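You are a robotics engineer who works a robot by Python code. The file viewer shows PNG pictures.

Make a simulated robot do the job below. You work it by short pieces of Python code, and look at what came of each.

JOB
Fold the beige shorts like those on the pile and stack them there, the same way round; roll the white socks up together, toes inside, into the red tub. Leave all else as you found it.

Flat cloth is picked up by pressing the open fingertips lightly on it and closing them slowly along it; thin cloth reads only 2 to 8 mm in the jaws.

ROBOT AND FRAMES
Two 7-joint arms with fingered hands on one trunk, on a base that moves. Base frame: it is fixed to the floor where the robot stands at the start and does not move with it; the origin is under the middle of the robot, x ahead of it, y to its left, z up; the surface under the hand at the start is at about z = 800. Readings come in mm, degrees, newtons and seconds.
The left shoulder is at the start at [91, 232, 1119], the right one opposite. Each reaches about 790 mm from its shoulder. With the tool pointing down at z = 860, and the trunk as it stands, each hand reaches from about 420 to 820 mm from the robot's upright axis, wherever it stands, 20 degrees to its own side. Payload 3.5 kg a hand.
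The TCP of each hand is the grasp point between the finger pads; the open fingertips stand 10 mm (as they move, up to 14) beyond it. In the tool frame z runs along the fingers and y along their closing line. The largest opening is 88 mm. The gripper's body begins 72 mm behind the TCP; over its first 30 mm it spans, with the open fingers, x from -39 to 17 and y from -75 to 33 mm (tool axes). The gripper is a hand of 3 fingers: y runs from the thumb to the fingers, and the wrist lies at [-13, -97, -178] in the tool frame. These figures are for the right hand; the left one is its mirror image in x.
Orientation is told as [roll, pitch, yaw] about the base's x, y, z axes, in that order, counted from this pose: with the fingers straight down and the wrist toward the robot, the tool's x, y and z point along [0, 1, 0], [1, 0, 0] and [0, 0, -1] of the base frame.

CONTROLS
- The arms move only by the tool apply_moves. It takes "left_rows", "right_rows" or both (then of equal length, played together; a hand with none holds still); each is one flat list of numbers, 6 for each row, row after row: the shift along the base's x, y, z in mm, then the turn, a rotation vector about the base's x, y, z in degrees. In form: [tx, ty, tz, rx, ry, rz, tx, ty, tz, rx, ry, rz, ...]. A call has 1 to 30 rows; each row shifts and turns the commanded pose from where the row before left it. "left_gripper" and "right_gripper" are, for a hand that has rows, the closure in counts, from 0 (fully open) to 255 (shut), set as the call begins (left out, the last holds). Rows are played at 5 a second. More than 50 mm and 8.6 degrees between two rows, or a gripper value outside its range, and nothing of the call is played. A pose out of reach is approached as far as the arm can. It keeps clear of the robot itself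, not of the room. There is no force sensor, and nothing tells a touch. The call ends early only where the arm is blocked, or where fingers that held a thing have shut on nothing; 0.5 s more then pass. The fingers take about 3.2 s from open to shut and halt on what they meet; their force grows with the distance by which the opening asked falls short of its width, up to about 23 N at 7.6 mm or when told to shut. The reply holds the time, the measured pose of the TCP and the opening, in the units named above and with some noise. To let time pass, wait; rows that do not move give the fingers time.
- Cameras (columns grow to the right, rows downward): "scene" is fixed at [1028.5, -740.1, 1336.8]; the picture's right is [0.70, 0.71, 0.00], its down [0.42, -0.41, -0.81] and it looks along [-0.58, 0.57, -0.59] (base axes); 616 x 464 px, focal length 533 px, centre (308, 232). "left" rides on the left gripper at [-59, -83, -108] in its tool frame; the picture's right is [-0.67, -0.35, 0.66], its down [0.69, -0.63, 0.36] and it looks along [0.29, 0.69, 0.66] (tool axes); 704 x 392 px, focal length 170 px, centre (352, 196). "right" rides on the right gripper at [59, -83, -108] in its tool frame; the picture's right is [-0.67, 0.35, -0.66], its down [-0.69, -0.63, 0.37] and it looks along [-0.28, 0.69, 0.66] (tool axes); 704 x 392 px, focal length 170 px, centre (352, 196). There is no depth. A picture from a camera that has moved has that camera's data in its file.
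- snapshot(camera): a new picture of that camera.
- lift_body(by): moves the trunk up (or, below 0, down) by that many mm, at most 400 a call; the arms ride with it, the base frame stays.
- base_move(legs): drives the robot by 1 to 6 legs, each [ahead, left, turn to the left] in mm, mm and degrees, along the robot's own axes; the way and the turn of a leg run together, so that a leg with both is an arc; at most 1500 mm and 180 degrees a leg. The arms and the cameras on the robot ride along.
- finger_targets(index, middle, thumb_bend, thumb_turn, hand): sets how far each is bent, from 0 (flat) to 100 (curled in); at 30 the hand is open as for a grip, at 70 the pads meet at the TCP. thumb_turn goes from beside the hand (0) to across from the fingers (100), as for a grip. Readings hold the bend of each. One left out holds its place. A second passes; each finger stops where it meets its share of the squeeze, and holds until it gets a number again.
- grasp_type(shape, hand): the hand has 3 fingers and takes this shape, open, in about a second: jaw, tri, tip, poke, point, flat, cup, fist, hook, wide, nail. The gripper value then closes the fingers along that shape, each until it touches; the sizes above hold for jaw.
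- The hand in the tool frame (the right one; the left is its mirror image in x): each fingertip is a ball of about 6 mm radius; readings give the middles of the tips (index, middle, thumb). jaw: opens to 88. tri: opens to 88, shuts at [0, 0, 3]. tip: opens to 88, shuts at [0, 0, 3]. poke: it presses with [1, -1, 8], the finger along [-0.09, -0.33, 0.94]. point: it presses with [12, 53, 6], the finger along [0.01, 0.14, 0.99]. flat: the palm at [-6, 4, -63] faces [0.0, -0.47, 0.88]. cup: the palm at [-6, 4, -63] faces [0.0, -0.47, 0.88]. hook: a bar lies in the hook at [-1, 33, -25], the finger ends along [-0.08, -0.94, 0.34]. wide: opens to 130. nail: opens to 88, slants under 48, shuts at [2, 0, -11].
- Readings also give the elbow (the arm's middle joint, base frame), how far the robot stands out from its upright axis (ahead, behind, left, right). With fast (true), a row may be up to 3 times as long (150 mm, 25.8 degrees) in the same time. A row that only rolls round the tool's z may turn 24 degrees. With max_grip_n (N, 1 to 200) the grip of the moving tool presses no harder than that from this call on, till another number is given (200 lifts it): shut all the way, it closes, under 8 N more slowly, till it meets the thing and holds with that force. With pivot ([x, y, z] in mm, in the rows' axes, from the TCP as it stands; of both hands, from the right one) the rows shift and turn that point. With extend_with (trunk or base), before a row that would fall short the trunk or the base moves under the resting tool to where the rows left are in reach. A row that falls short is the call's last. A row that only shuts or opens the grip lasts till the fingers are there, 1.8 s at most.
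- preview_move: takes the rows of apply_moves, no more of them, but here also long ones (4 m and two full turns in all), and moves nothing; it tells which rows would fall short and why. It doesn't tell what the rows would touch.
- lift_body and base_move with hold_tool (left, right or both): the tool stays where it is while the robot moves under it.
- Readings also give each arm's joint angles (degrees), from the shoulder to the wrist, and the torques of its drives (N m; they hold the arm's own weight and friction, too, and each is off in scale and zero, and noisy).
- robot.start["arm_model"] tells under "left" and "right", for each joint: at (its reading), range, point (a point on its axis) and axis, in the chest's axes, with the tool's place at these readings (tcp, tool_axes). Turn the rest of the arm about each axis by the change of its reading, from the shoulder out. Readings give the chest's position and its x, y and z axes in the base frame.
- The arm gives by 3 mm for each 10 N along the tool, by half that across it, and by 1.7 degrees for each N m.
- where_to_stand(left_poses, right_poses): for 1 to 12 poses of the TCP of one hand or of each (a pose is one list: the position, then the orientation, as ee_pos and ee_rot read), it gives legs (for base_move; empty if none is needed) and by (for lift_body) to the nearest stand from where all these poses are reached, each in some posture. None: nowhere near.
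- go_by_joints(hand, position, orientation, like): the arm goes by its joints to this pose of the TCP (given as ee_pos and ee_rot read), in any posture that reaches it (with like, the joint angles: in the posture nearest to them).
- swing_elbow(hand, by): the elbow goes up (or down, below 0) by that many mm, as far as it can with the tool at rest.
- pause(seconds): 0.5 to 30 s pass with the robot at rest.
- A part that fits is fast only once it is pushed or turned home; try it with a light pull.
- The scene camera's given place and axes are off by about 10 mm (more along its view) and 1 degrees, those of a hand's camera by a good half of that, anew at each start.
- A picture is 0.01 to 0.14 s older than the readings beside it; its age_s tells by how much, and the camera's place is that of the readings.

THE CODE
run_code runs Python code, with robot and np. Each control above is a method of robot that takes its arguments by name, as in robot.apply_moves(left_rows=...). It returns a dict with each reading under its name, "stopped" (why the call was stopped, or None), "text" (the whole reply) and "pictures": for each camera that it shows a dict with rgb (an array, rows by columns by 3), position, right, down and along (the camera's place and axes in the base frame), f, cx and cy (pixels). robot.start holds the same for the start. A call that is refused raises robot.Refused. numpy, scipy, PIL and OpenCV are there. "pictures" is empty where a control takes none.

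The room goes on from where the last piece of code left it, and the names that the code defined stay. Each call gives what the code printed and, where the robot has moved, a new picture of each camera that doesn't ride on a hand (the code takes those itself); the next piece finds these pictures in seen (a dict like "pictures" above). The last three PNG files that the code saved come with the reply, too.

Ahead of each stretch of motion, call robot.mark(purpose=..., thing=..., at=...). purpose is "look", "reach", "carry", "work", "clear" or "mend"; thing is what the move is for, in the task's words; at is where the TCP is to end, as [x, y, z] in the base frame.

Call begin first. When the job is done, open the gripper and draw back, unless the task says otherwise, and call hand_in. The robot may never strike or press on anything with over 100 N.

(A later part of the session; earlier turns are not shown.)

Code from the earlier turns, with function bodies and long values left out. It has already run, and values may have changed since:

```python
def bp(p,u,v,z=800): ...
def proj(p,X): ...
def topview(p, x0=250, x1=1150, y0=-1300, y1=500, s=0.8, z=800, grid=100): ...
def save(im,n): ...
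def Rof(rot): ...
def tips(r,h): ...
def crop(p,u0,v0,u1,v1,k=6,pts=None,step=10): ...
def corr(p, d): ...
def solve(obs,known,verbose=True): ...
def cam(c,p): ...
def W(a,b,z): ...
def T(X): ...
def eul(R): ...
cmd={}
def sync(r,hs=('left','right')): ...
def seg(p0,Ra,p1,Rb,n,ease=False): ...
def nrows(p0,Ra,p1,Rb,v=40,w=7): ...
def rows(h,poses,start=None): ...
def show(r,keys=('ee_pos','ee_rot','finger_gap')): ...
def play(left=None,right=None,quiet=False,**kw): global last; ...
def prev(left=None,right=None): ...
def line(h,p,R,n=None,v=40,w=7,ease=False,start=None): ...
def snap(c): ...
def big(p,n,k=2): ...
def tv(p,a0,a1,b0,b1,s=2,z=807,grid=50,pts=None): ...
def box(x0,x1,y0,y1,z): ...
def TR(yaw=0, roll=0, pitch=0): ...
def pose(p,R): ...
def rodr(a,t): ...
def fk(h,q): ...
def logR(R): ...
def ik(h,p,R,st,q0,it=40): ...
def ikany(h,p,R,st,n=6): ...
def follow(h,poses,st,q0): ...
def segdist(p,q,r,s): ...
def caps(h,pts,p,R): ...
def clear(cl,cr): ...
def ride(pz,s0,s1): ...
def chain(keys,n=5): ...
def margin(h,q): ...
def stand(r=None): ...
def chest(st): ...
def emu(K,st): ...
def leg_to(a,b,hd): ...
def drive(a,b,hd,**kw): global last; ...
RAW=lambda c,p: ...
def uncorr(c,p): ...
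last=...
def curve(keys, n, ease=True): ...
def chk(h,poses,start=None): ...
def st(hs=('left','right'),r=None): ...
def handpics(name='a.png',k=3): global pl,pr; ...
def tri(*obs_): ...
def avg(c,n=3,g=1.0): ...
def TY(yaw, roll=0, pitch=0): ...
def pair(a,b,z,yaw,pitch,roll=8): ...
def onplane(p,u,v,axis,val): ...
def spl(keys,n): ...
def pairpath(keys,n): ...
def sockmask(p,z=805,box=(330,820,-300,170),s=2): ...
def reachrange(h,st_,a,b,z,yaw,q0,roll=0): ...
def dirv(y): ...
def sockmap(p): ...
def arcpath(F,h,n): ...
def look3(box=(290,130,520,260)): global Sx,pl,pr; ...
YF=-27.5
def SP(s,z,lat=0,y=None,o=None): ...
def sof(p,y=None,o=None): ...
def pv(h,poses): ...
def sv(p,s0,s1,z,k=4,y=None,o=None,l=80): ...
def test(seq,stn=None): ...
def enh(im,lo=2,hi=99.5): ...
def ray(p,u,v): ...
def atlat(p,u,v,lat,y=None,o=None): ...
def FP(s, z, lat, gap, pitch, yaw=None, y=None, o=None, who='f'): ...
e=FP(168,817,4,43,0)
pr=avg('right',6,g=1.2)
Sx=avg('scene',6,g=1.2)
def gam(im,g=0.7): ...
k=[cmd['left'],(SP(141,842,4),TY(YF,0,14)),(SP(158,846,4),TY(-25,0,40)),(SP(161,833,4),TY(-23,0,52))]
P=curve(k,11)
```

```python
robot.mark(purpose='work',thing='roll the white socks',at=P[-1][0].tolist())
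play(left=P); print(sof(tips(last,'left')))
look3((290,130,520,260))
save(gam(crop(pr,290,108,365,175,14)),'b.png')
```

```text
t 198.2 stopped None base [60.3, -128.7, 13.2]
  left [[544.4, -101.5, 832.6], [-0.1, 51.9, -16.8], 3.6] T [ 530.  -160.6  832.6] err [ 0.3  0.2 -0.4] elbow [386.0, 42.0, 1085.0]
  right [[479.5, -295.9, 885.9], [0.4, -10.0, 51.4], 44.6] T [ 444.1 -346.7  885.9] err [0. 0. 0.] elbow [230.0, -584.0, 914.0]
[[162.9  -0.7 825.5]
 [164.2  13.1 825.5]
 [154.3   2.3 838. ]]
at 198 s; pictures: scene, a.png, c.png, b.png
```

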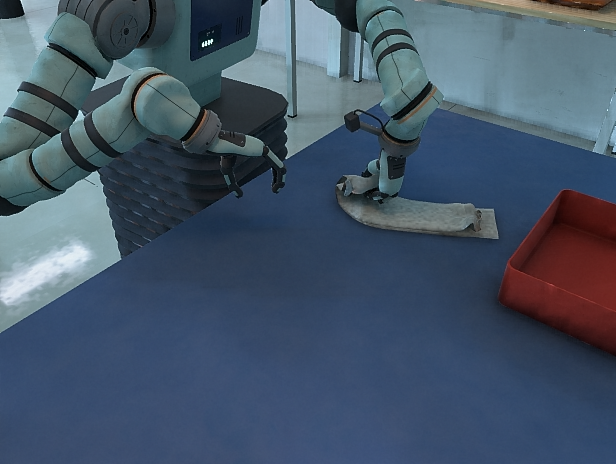

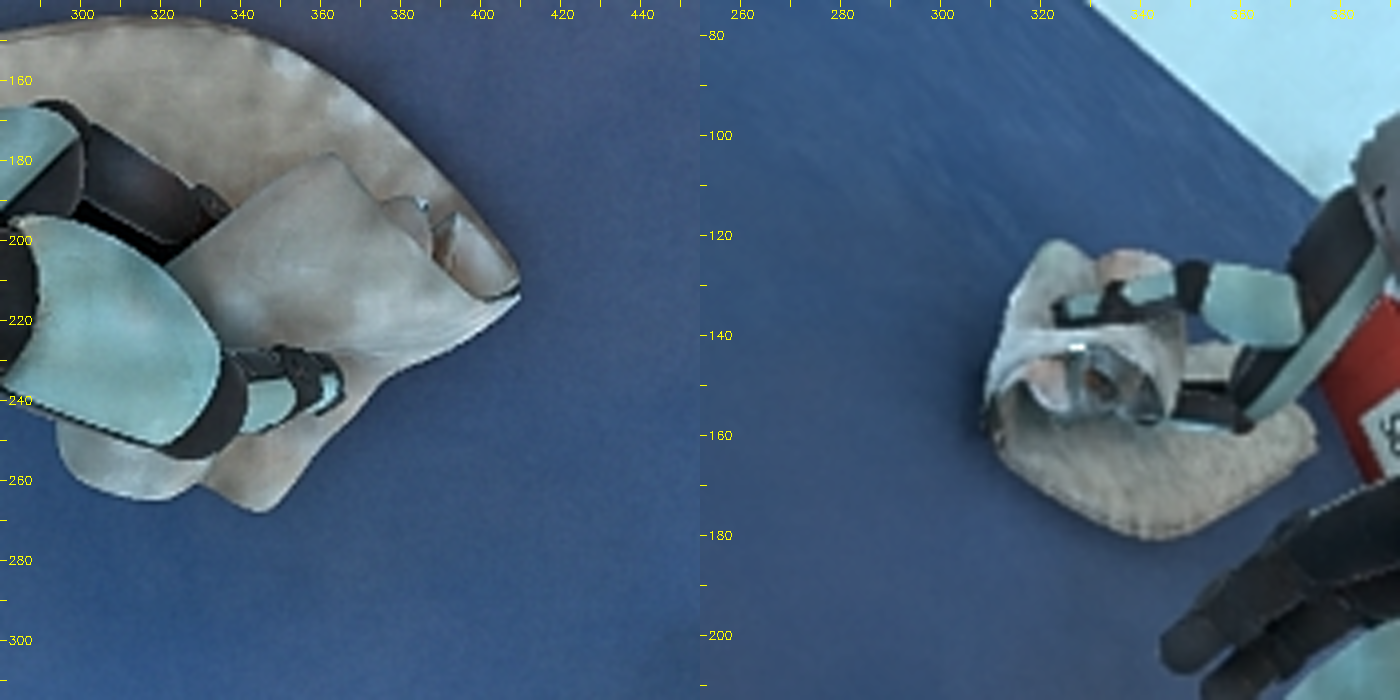

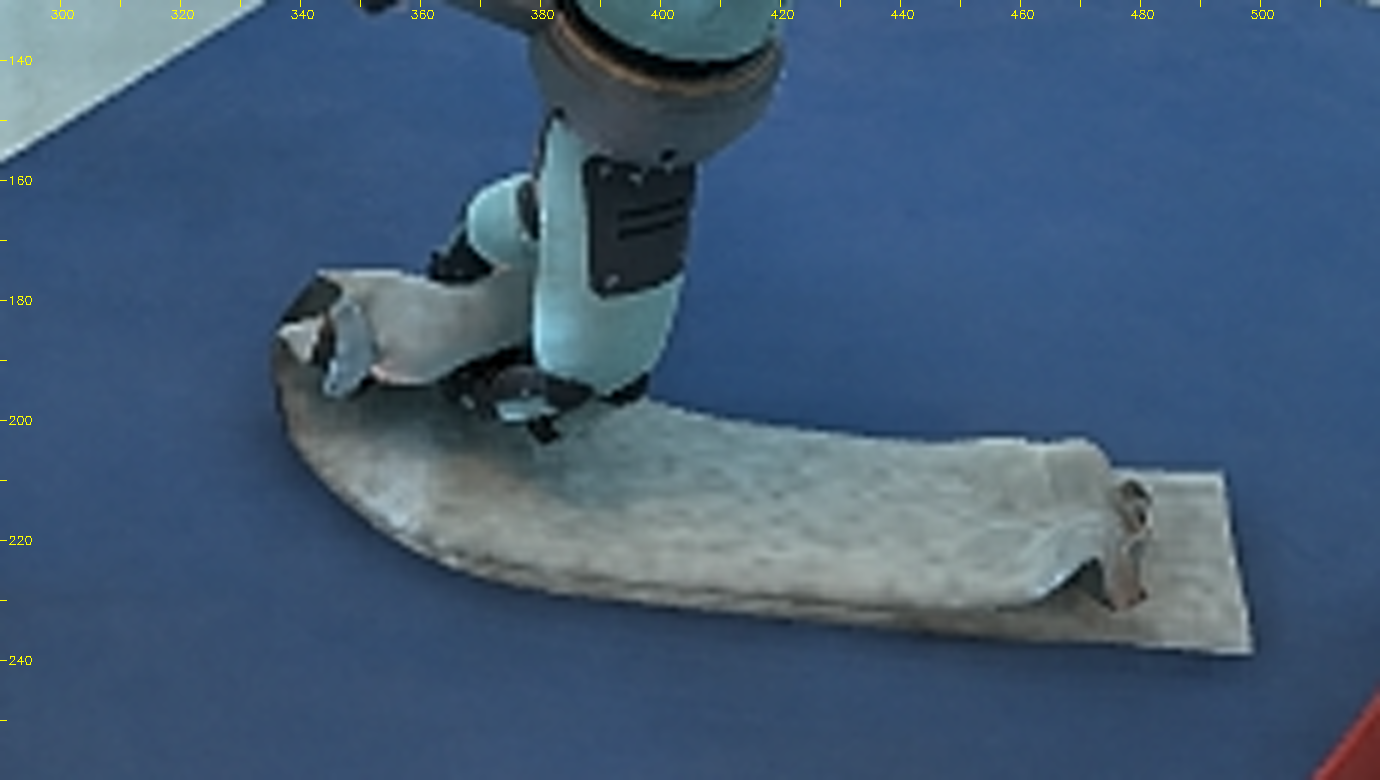

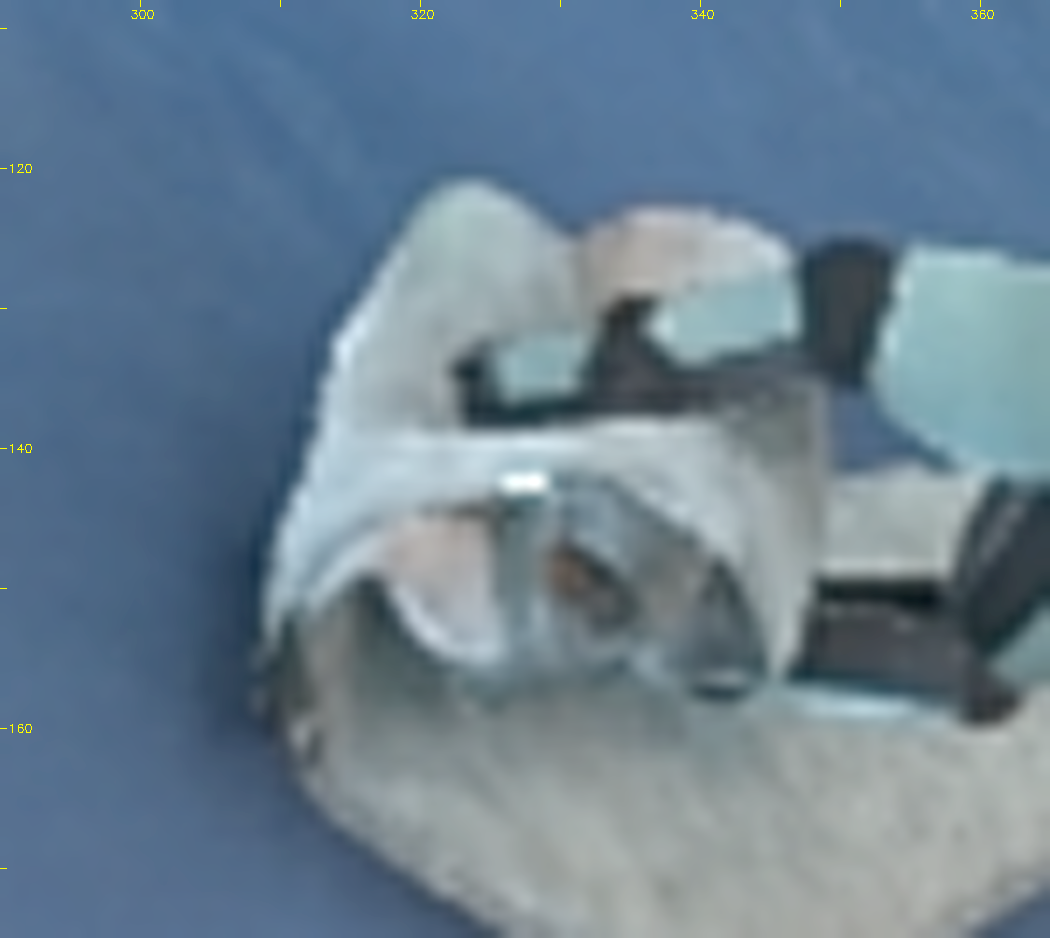

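```python
yy=-23
e=FP(162,818.5,6,41,52,yaw=yy)
P1=line('left',e[0],e[1],n=7)
e2=(e[0]+28*dirv(yy+92),e[1])
P2=line('left',e2[0],e2[1],n=3,start=e)
print(sof(e[0]),chk('left',P1+P2),pv('left',P1+P2))
if pv('left',P1+P2)=='ok':
    robot.mark(purpose='work',thing='roll the white socks: slip the fingers out',at=e2[0].tolist())
    play(left=P1+P2,left_gripper=135); print(sof(tips(last,'left')))
    look3((290,130,520,260))
    save(gam(crop(pr,290,108,365,175,14)),'b.png')
```

```text
[148.1   4.9 841.2] (10, np.float64(9.3), np.float64(0.0)) ok
t 201.2 stopped None base [60.3, -128.7, 13.2]
  left [[539.9, -68.9, 841.5], [-0.2, 51.9, -16.8], 42.0] T [ 529.1 -127.7  841.5] err [0.4 0.2 0.3] elbow [396.0, 94.0, 1092.0]
  right [[479.6, -295.8, 885.9], [0.4, -10.0, 51.4], 44.6] T [ 444.2 -346.6  885.9] err [0.1 0.1 0. ] elbow [229.0, -584.0, 914.0]
[[159.7  28.8 819. ]
 [159.5  42.9 818.7]
 [126.2  31.2 862.5]]
at 201 s; pictures: scene, a.png, c.png, b.png
```

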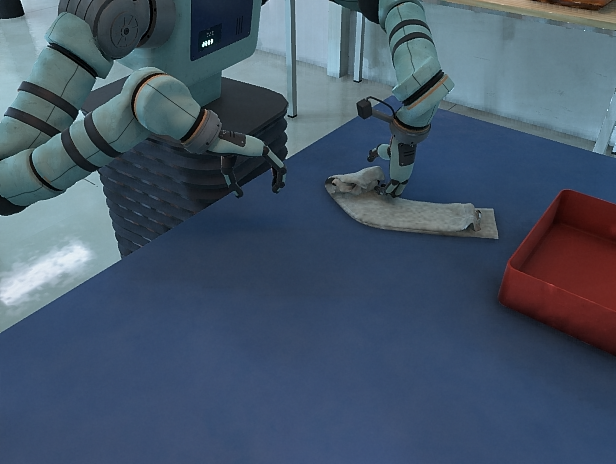

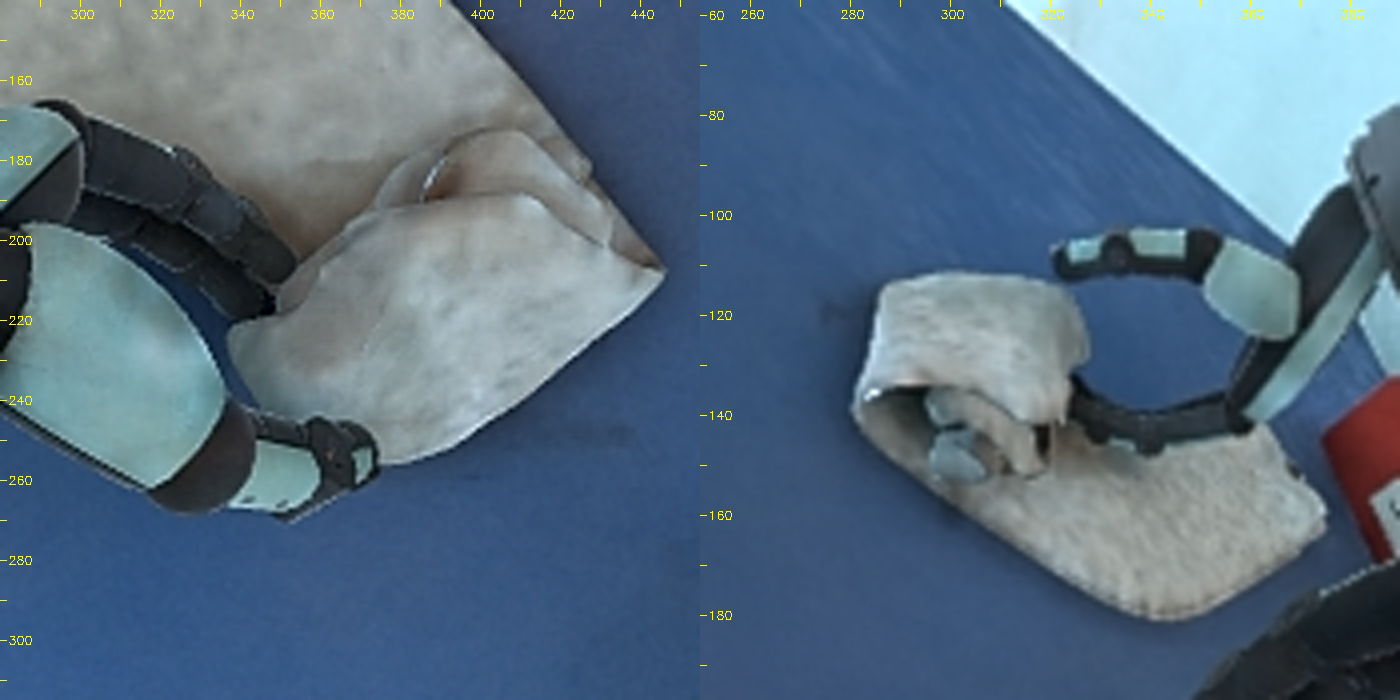

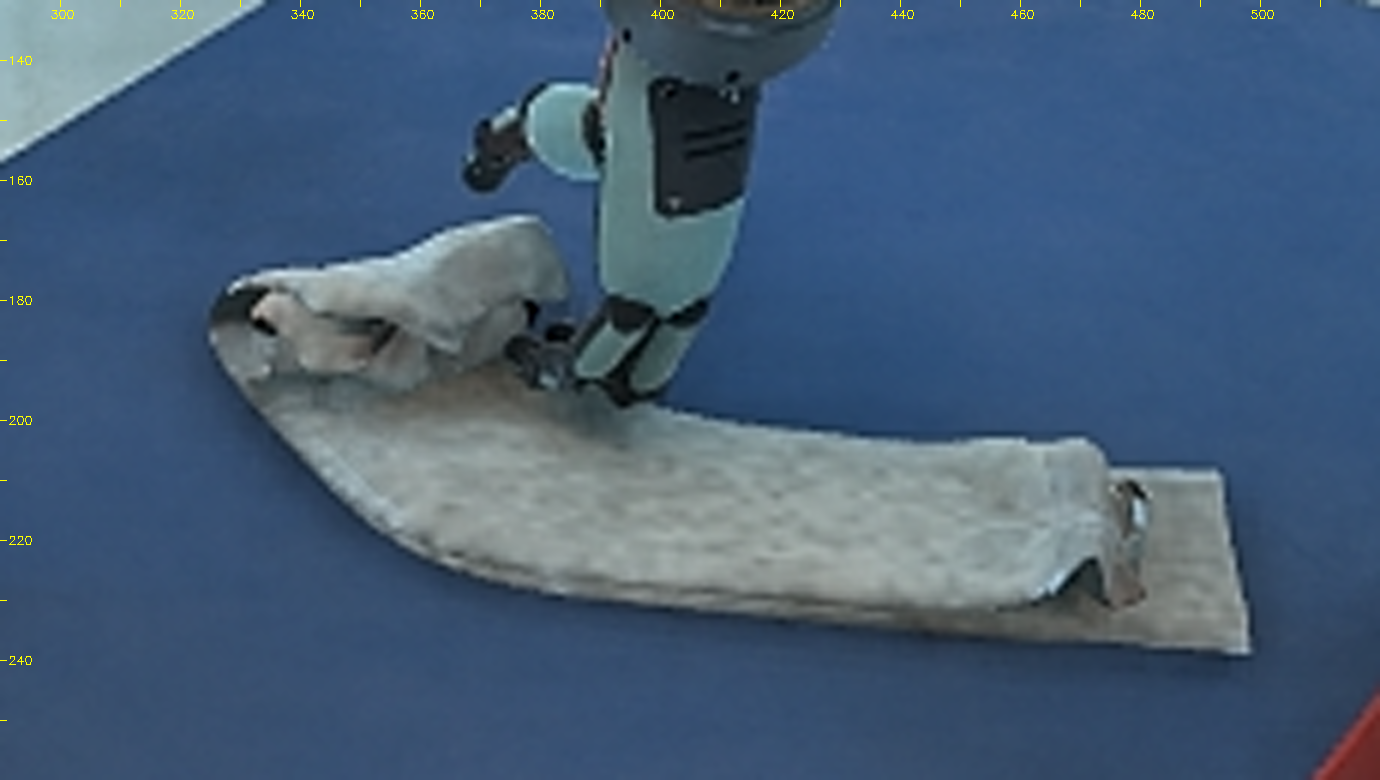

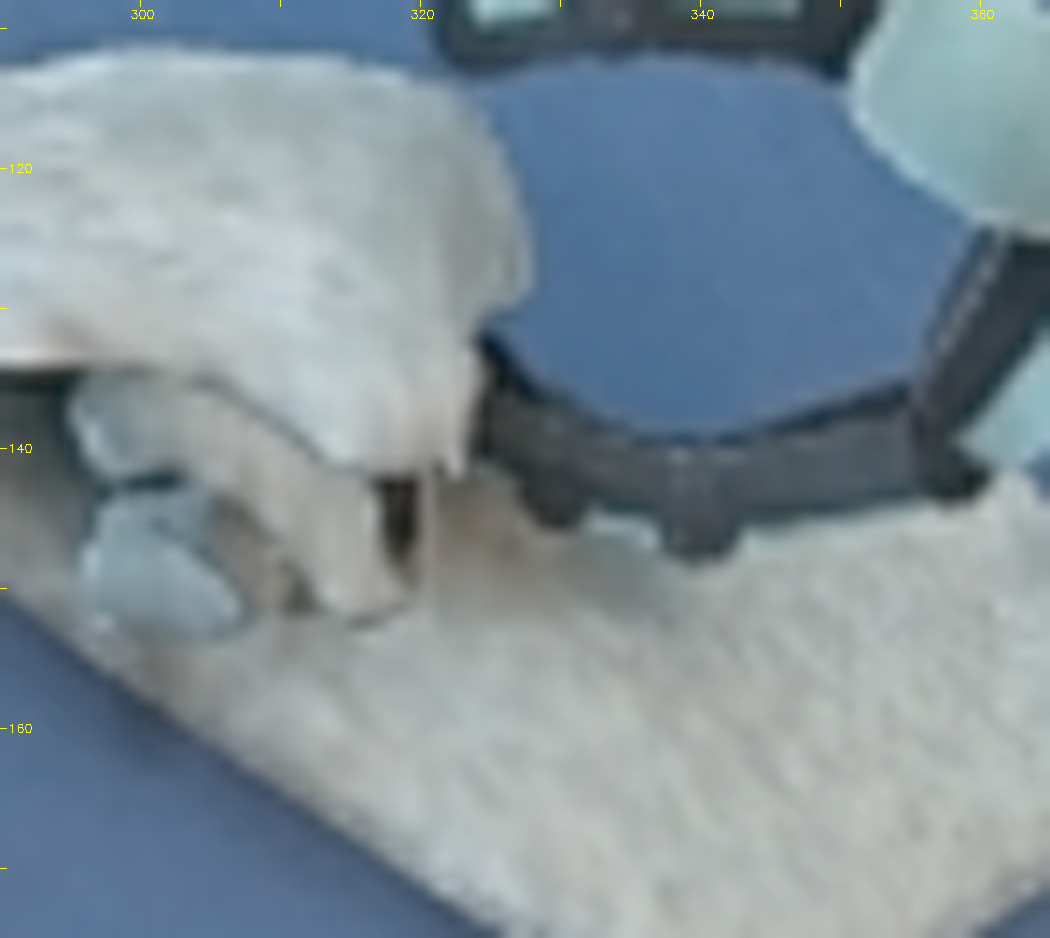

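```python
pl=avg('left',6,g=1.1); pr=avg('right',6,g=1.2); Sx=avg('scene',6,g=1.2)
save(np.hstack([crop(Sx,318,155,398,210,12)[:660],crop(pr,275,105,335,160,12)[:660]]),'a.png')
save(np.hstack([sv(pl,70,250,825,4),sv(pr,70,250,825,4)]),'b.png')
save(crop(pl,330,160,455,280,8),'c.png')
print('left edge lat45',[atlat(pr,u,v,45).tolist() for u,v in [(286,114),(295,112),(305,111.5),(318,112),(324,116),(328,126),(326,130)]])
print('right edge lat-36',[atlat(pr,u,v,-36).tolist() for u,v in [(281,138),(285,135),(295,134),(304,134.5),(314,141),(297,152),(315,152)]])
```

```text
left edge lat45 [[84.2, 45.0, 799.6], [94.4, 45.0, 815.1], [107.2, 45.0, 829.3], [125.0, 45.0, 845.9], [137.5, 45.0, 848.0], [155.0, 45.0, 838.2], [157.3, 45.0, 828.8]]
right edge lat-36 [[97.5, -36.0, 806.4], [99.5, -36.0, 815.7], [109.8, -36.0, 828.4], [120.2, -36.0, 837.8], [137.7, -36.0, 839.8], [129.2, -36.0, 802.0], [150.8, -36.0, 824.0]]
at 201 s; pictures: a.png, b.png, c.png
```

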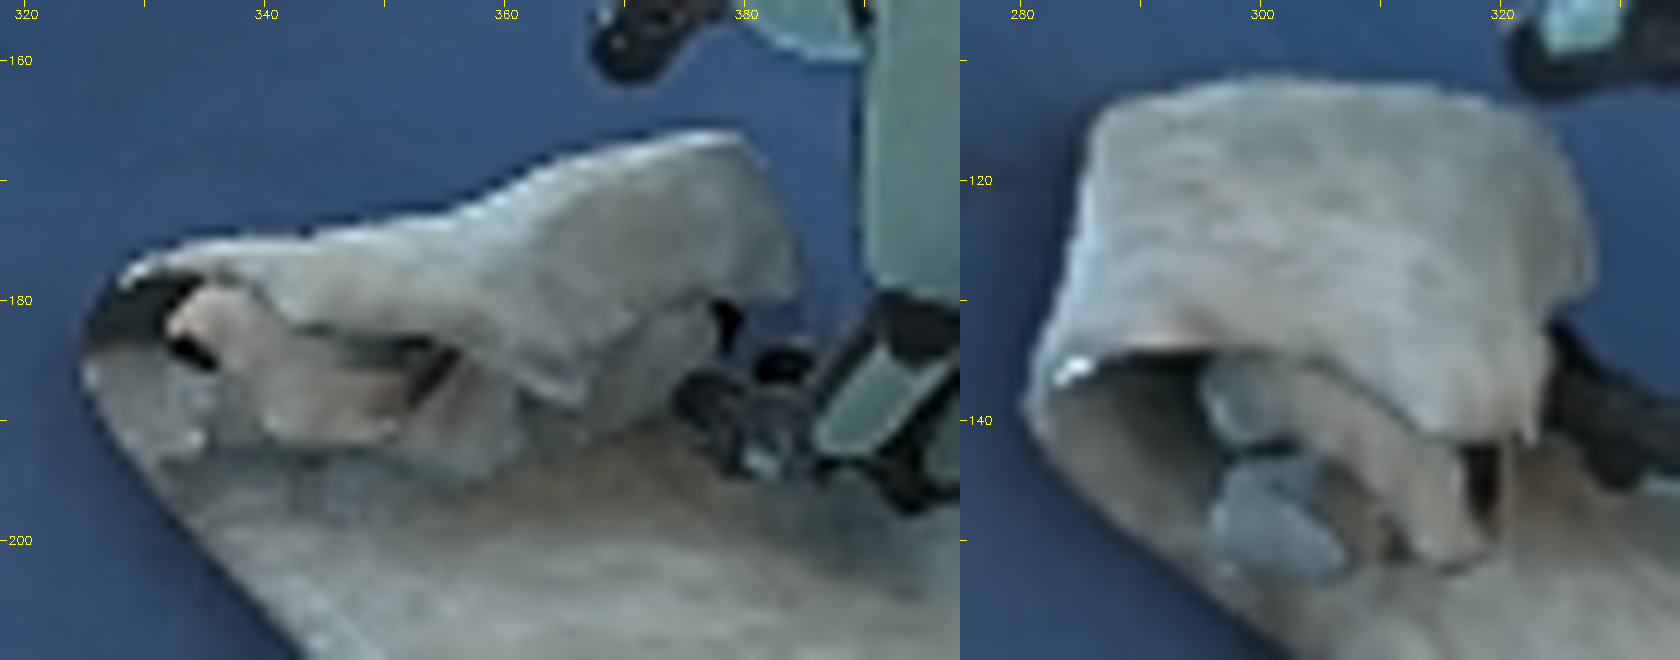

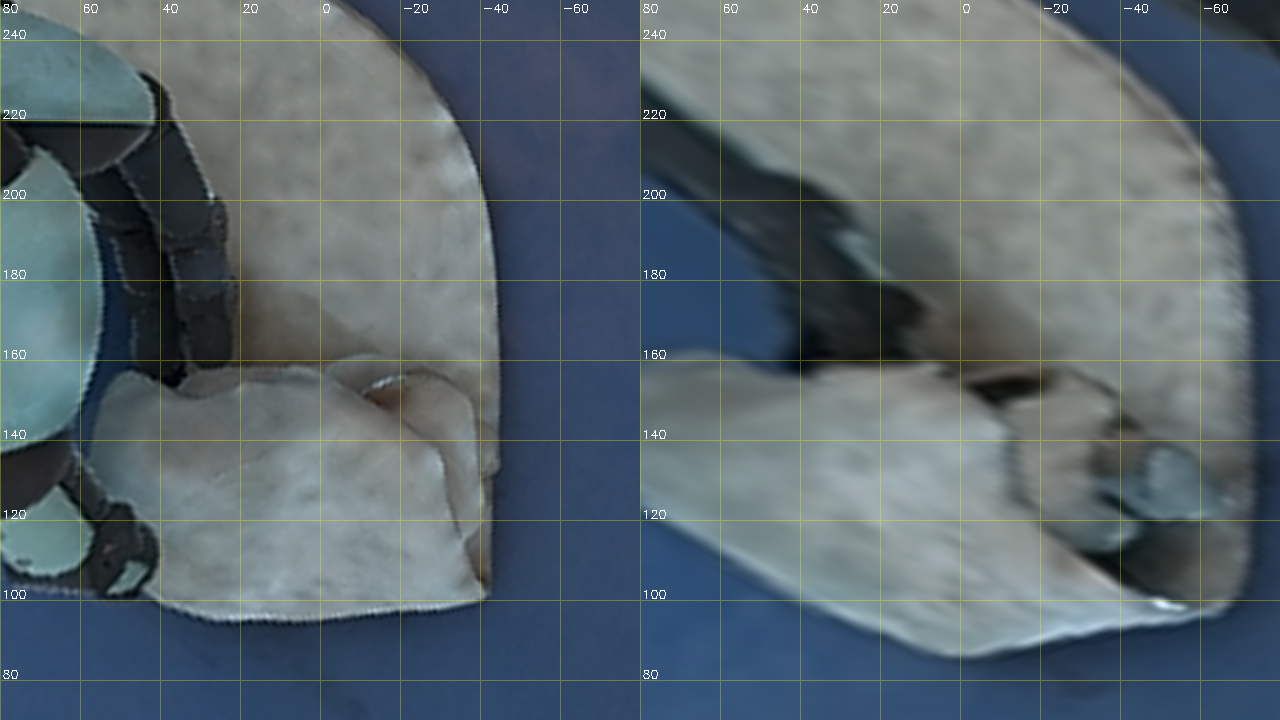

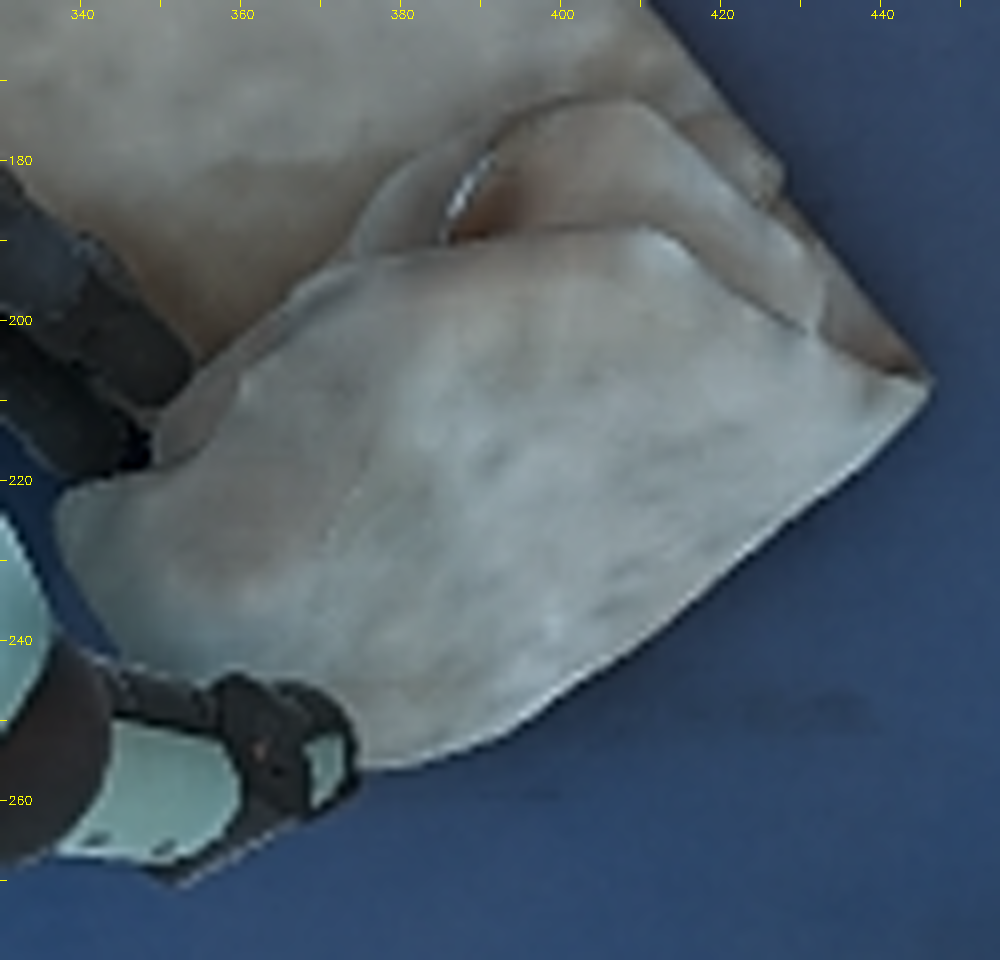

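```python
def PT(tip,yaw,pitch,roll=0):
    R=TY(yaw,roll,pitch); return np.asarray(tip)-R@np.array([12,53,6.]),R
qr=np.array(last['right_joint angles'])
for yaw,pitch in [(45,-10),(45,-20),(60,-10),(60,-20),(75,-15),(30,-15),(60,-28)]:
    k=PT(SP(140,836,-24),yaw,pitch)
    P=line('right',k[0],k[1],n=6)
    f=follow('right',P,stand(),qr)
    print(yaw,pitch,T(k[0]).round(0),'q',f[-1][0].round(0),'e',round(f[-1][1],1),'elbow',T(f[-1][2][3]).round(0),'wrist',T(f[-1][2][5]).round(0),pv('right',P))
```

```text
45 -10 [ 469. -222.  833.] q [ 16.  31. -14. 137.  64. -95.  35.] e 0.0 elbow [ 225. -501.  839.] wrist [ 389. -320.  991.] ok
45 -20 [ 470. -221.  824.] q [  7.  29. -12. 137.  55. -76.  20.] e 0.0 elbow [ 173. -501.  829.] wrist [ 372. -337.  958.] ok
60 -10 [ 482. -228.  833.] q [ 22.  47. -18. 130.  78. -78.  19.] e 0.0 elbow [ 263. -556.  894.] wrist [ 430. -344.  991.] ok
60 -20 [ 483. -227.  824.] q [ 13.  40. -11. 129.  77. -69.   3.] e 0.0 elbow [ 213. -542.  862.] wrist [ 418. -365.  958.] ok
75 -15 [ 496. -230.  828.] q [ 22.  39. -10. 120.  97. -84.  -7.] e 0.0 elbow [ 259. -528.  869.] wrist [ 472. -368.  975.] ok
30 -15 [ 458. -213.  828.] q [   1.  -20.   -4.  141.   36. -103.    2.] e 4.8 elbow [ 108. -264.  814.] wrist [ 347. -292.  972.]  row 5, 6 (row 5: joint 1, 2 at its end (1 is at the shoulder); short by 9.0 mm and 1.0 degrees; another posture of the 
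60 -28 [ 484. -225.  816.] q [  7.  32.  -7. 127.  80. -63. -12.] e 0.0 elbow [ 176. -519.  839.] wrist [ 410. -378.  928.] ok
at 201 s; pictures: scene
```

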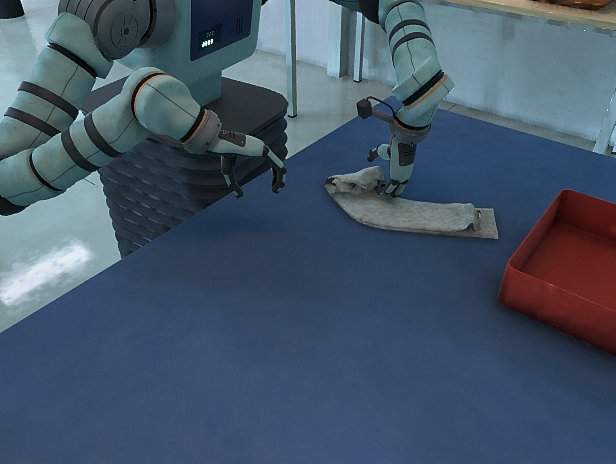

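```python
PL=curve([cmd['left'],FP(196,822,34,44,46,yaw=-23),FP(196,880,14,60,14,yaw=-26),FP(176,880,6,74,-8),FP(170,853,6,74,-14)],14)
kr=PT(SP(150,885,-125),64,-18)
PR=line('right',kr[0],kr[1],n=14,ease=True)
print(chk('left',PL),chk('right',PR))
for i,(p,R) in enumerate(PL):
    g=min(74,42+27*0.2*(i+1))/2+6; print(sof(p+np.array([[0,g,3],[0,-g,3]])@R.T).round(0).tolist())
rr=prev(left=PL,right=PR)
if 'every row is in reach' in rr['text']:
    robot.mark(purpose='mend',thing='roll the white socks: grip the toes anew after the roll sprang back',at=PL[-1][0].tolist())
    r=robot.grasp_type(shape='point',hand='right'); last=r
    play(left=PL,right=PR,left_gripper=40); print(sof(tips(last,'left')),sof(tips(last,'right')))
    look3((290,130,520,260))
```

```text
(14, np.float64(7.1), np.float64(7.8)) (14, np.float64(2.4), np.float64(1.8))
[[167.0, 34.0, 817.0], [129.0, 31.0, 863.0]]
[[175.0, 33.0, 818.0], [132.0, 30.0, 867.0]]
[[183.0, 32.0, 822.0], [133.0, 28.0, 871.0]]
[[190.0, 29.0, 828.0], [131.0, 26.0, 876.0]]
[[195.0, 26.0, 836.0], [126.0, 22.0, 880.0]]
[[198.0, 22.0, 845.0], [120.0, 19.0, 881.0]]
[[196.0, 18.0, 855.0], [114.0, 16.0, 880.0]]
[[192.0, 15.0, 862.0], [107.0, 13.0, 876.0]]
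[[187.0, 11.0, 866.0], [101.0, 10.0, 870.0]]
[[182.0, 9.0, 867.0], [96.0, 8.0, 863.0]]
[[177.0, 7.0, 866.0], [92.0, 7.0, 854.0]]
[[174.0, 6.0, 862.0], [89.0, 6.0, 846.0]]
[[171.0, 6.0, 857.0], [88.0, 6.0, 838.0]]
[[170.0, 6.0, 853.0], [87.0, 6.0, 832.0]]
every row is in reach
left fingertips at the last pose, as now bent (base frame): [[537.0, -102.0, 849.0], [542.0, -89.0, 849.0], [489.0, -78.0, 837.0]]
right fingertips at the last pose, as now bent (base frame): [[486.0, -242.0, 880.0], [499.0, -248.0, 880.0], [472.0, -296.0, 863.0]]
t 206.1 stopped None base [60.3, -128.7, 13.2]
  left [[513.5, -87.7, 845.7], [-0.3, -14.1, -21.2], 73.9] T [ 500.8 -143.5  845.7] err [-0.1  0.   0.2] elbow [366.0, 248.0, 1083.0]
  right [[480.9, -271.0, 874.6], [-0.2, -17.7, 70.3], 80.6] T [ 448.3 -322.1  874.6] err [0.  0.2 0.3] elbow [230.0, -565.0, 894.0]
[[169.9   0.8 853.6]
 [169.7  15.8 853.4]
 [ 84.9   5.7 832.8]] [[ 150.  -127.2  890.7]
 [ 171.8 -196.5  919.5]
 [ 148.3 -159.3  904.3]]
at 206 s; pictures: scene, a.png, c.png
```

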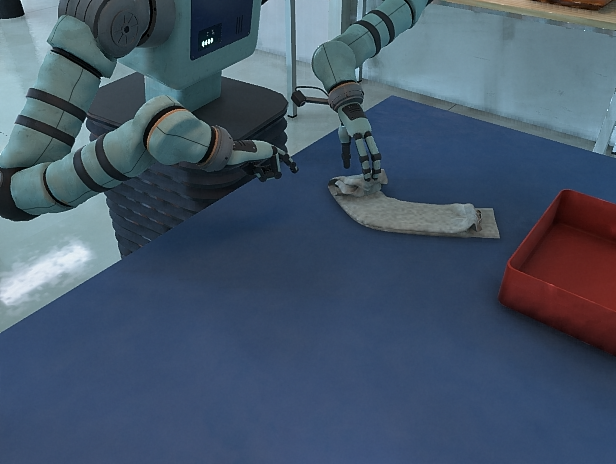

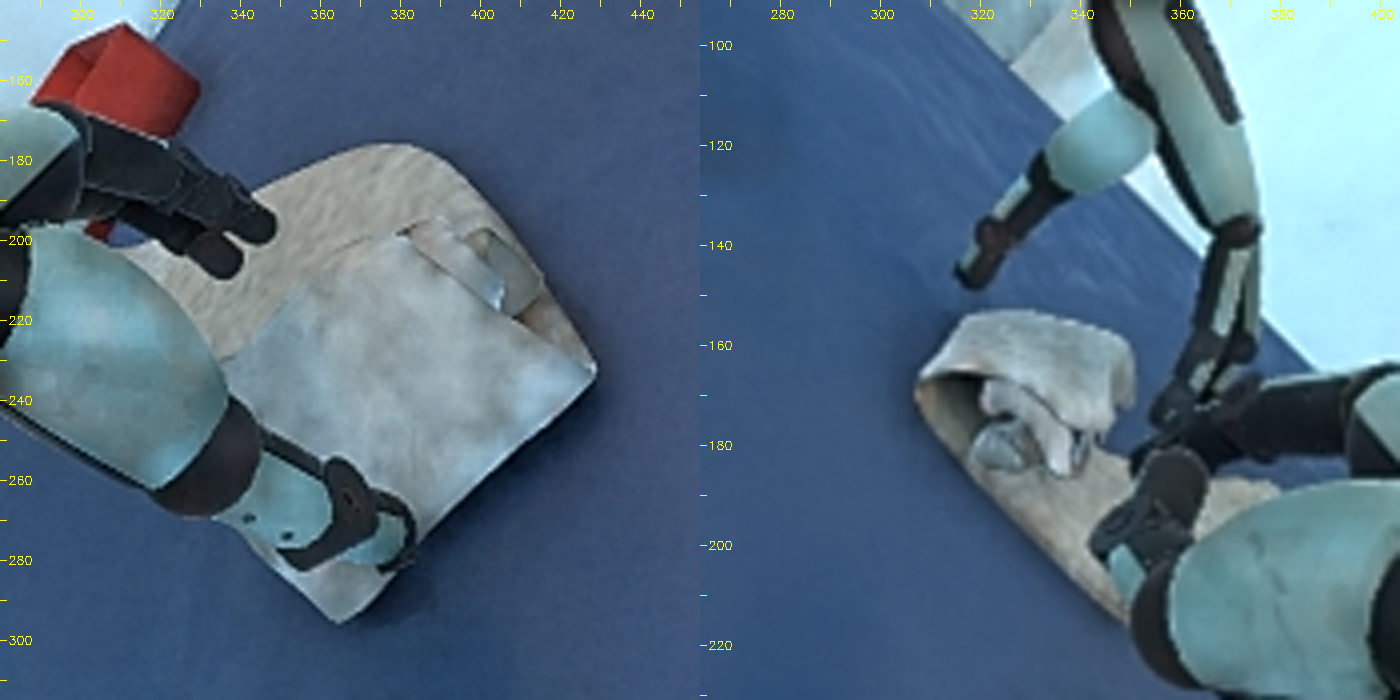

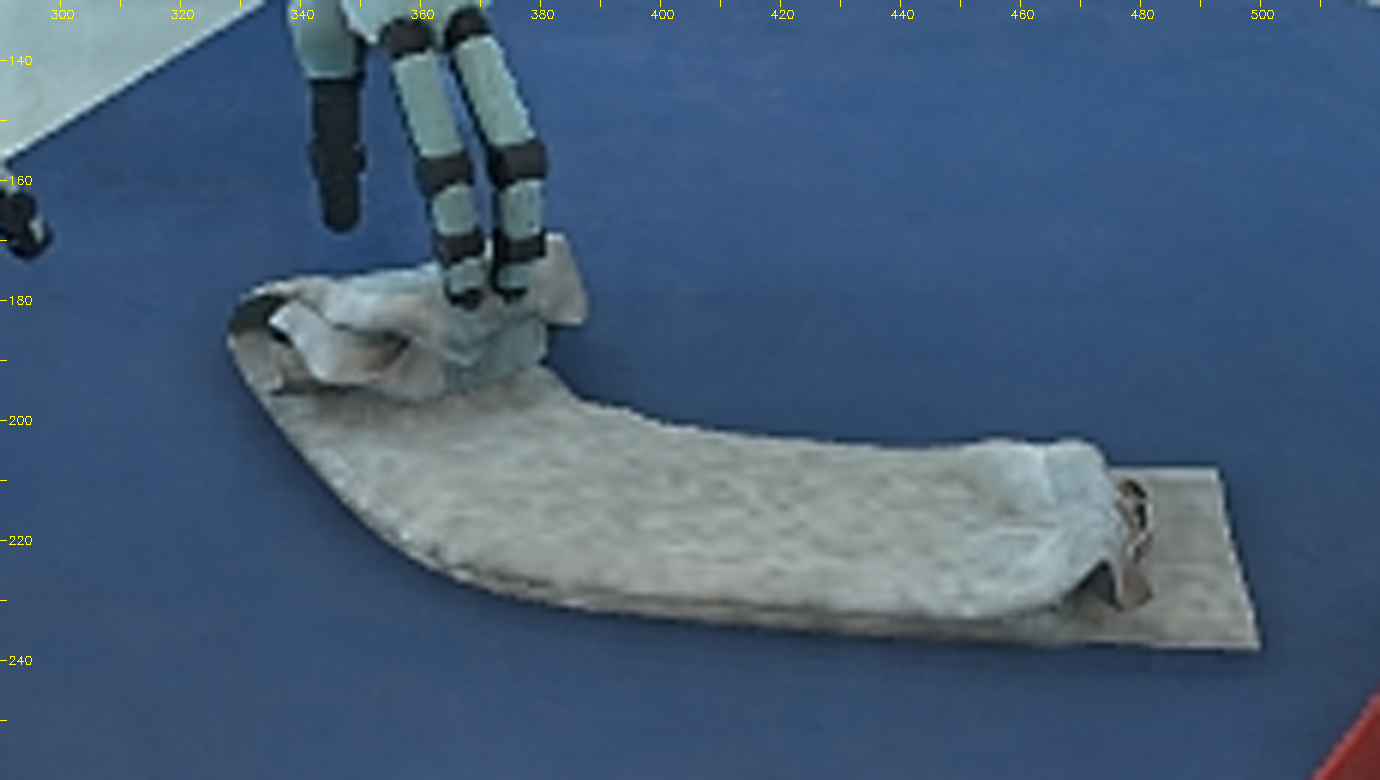

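```python
pl=avg('left',5,g=1.1); pr=avg('right',5,g=1.2); Sx=avg('scene',5,g=1.2)
save(np.hstack([crop(Sx,320,155,400,210,12)[:660],crop(pr,302,143,362,198,12)[:660]]),'a.png')
save(np.hstack([sv(pl,70,250,830,4),sv(pl,70,250,810,4)]),'b.png')
print(last['right_fingertips'])
print('right edge lat-30',[atlat(pr,u,v,-30).tolist() for u,v in [(307,168),(315,165.5),(325,166),(334,172),(337,176)]])
print('front lat 5',[atlat(pr,u,v,5).tolist() for u,v in [(345,177),(347,170),(345,162)]])
print('left lat 45',[atlat(pr,u,v,45).tolist() for u,v in [(316,155),(325,153),(340,155),(349,158),(351,168),(348,173)]])
```

```text
[[12.0, 52.4, -0.2], [-8.2, -5.4, -48.8], [14.5, 26.0, -22.9]]
right edge lat-30 [[102.0, -30.0, 804.9], [108.2, -30.0, 819.6], [119.9, -30.0, 832.8], [137.4, -30.0, 837.5], [145.9, -30.0, 836.5]]
front lat 5 [[162.0, 5.0, 831.1], [154.0, 5.0, 843.9], [140.2, 5.0, 851.5]]
left lat 45 [[93.6, 45.0, 798.8], [103.3, 45.0, 817.1], [126.7, 45.0, 838.9], [143.4, 45.0, 849.3], [162.1, 45.0, 838.1], [166.3, 45.0, 825.3]]
at 206 s; pictures: a.png, b.png
```

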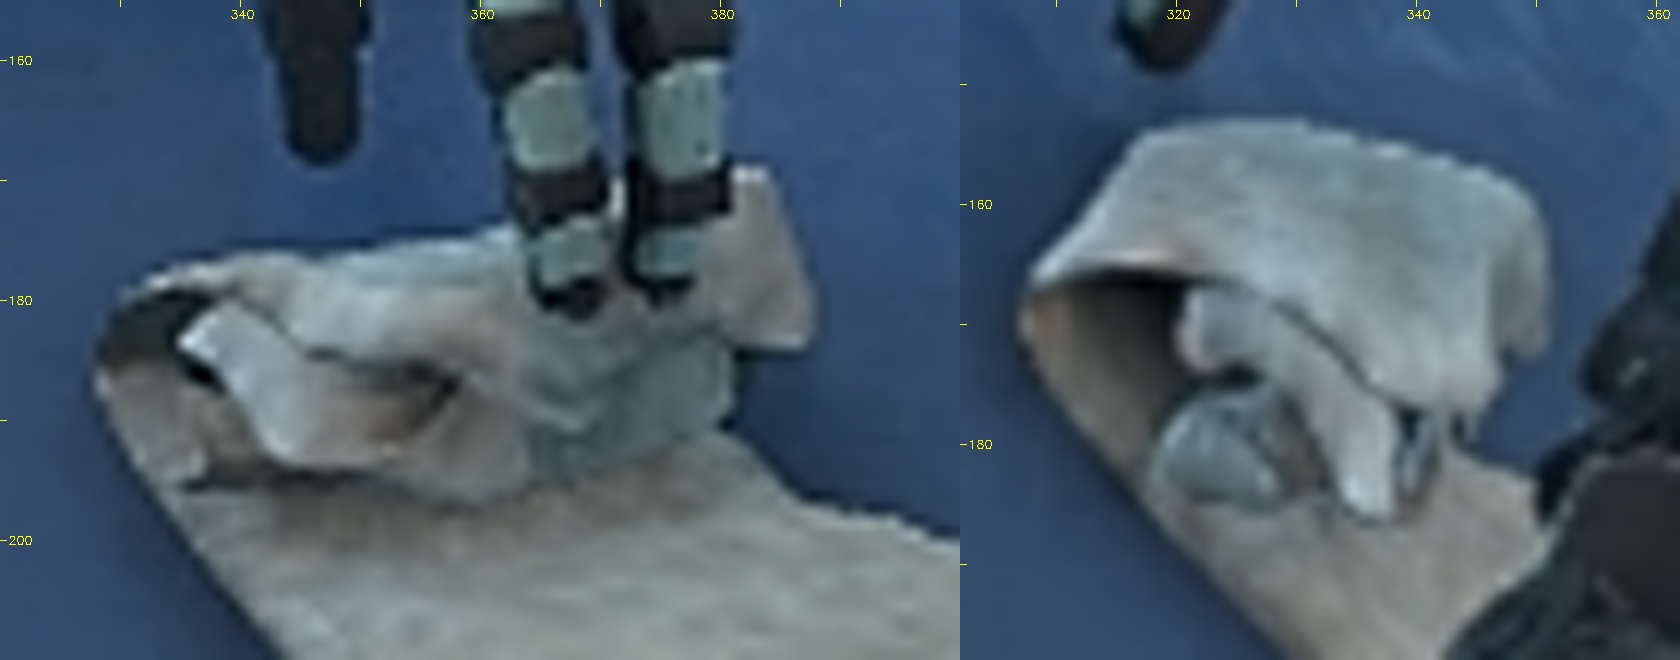

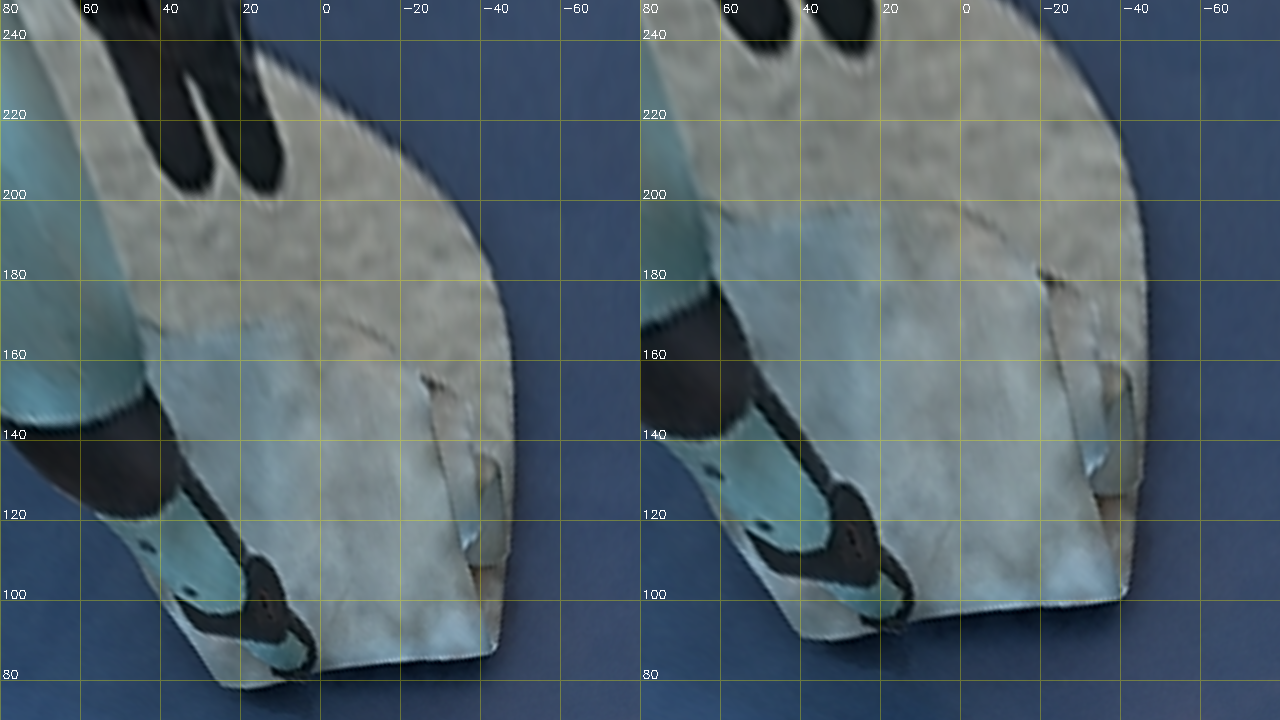

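```python
P=curve([cmd['left'],FP(163,842,7,74,-12),FP(166,827,7,74,-5),FP(160,818,7,74,2)],8)
print(chk('left',P),pv('left',P))
robot.mark(purpose='work',thing='roll the white socks: tuck the toes in',at=P[-1][0].tolist())
play(left=P); print(sof(tips(last,'left')))
look3((290,130,520,260))
save(np.hstack([gam(crop(Sx,320,155,400,210,12)[:660]),gam(crop(pr,302,143,362,198,12)[:660])]),'b.png')
```

```text
(8, np.float64(4.2), np.float64(2.8)) ok
t 208.1 stopped None base [60.3, -128.7, 13.2]
  left [[504.1, -82.6, 822.9], [-0.4, 1.9, -21.2], 73.9] T [ 492.  -137.4  822.9] err [-0.2  0.4  0.4] elbow [377.0, 228.0, 1109.0]
  right [[480.9, -271.0, 874.5], [-0.2, -17.7, 70.3], 80.6] T [ 448.3 -322.1  874.5] err [0.  0.2 0.2] elbow [231.0, -566.0, 893.0]
[[159.8   2.1 818.8]
 [159.6  17.1 818.6]
 [ 72.3   7.  822.2]]
at 208 s; pictures: scene, a.png, c.png, b.png
```

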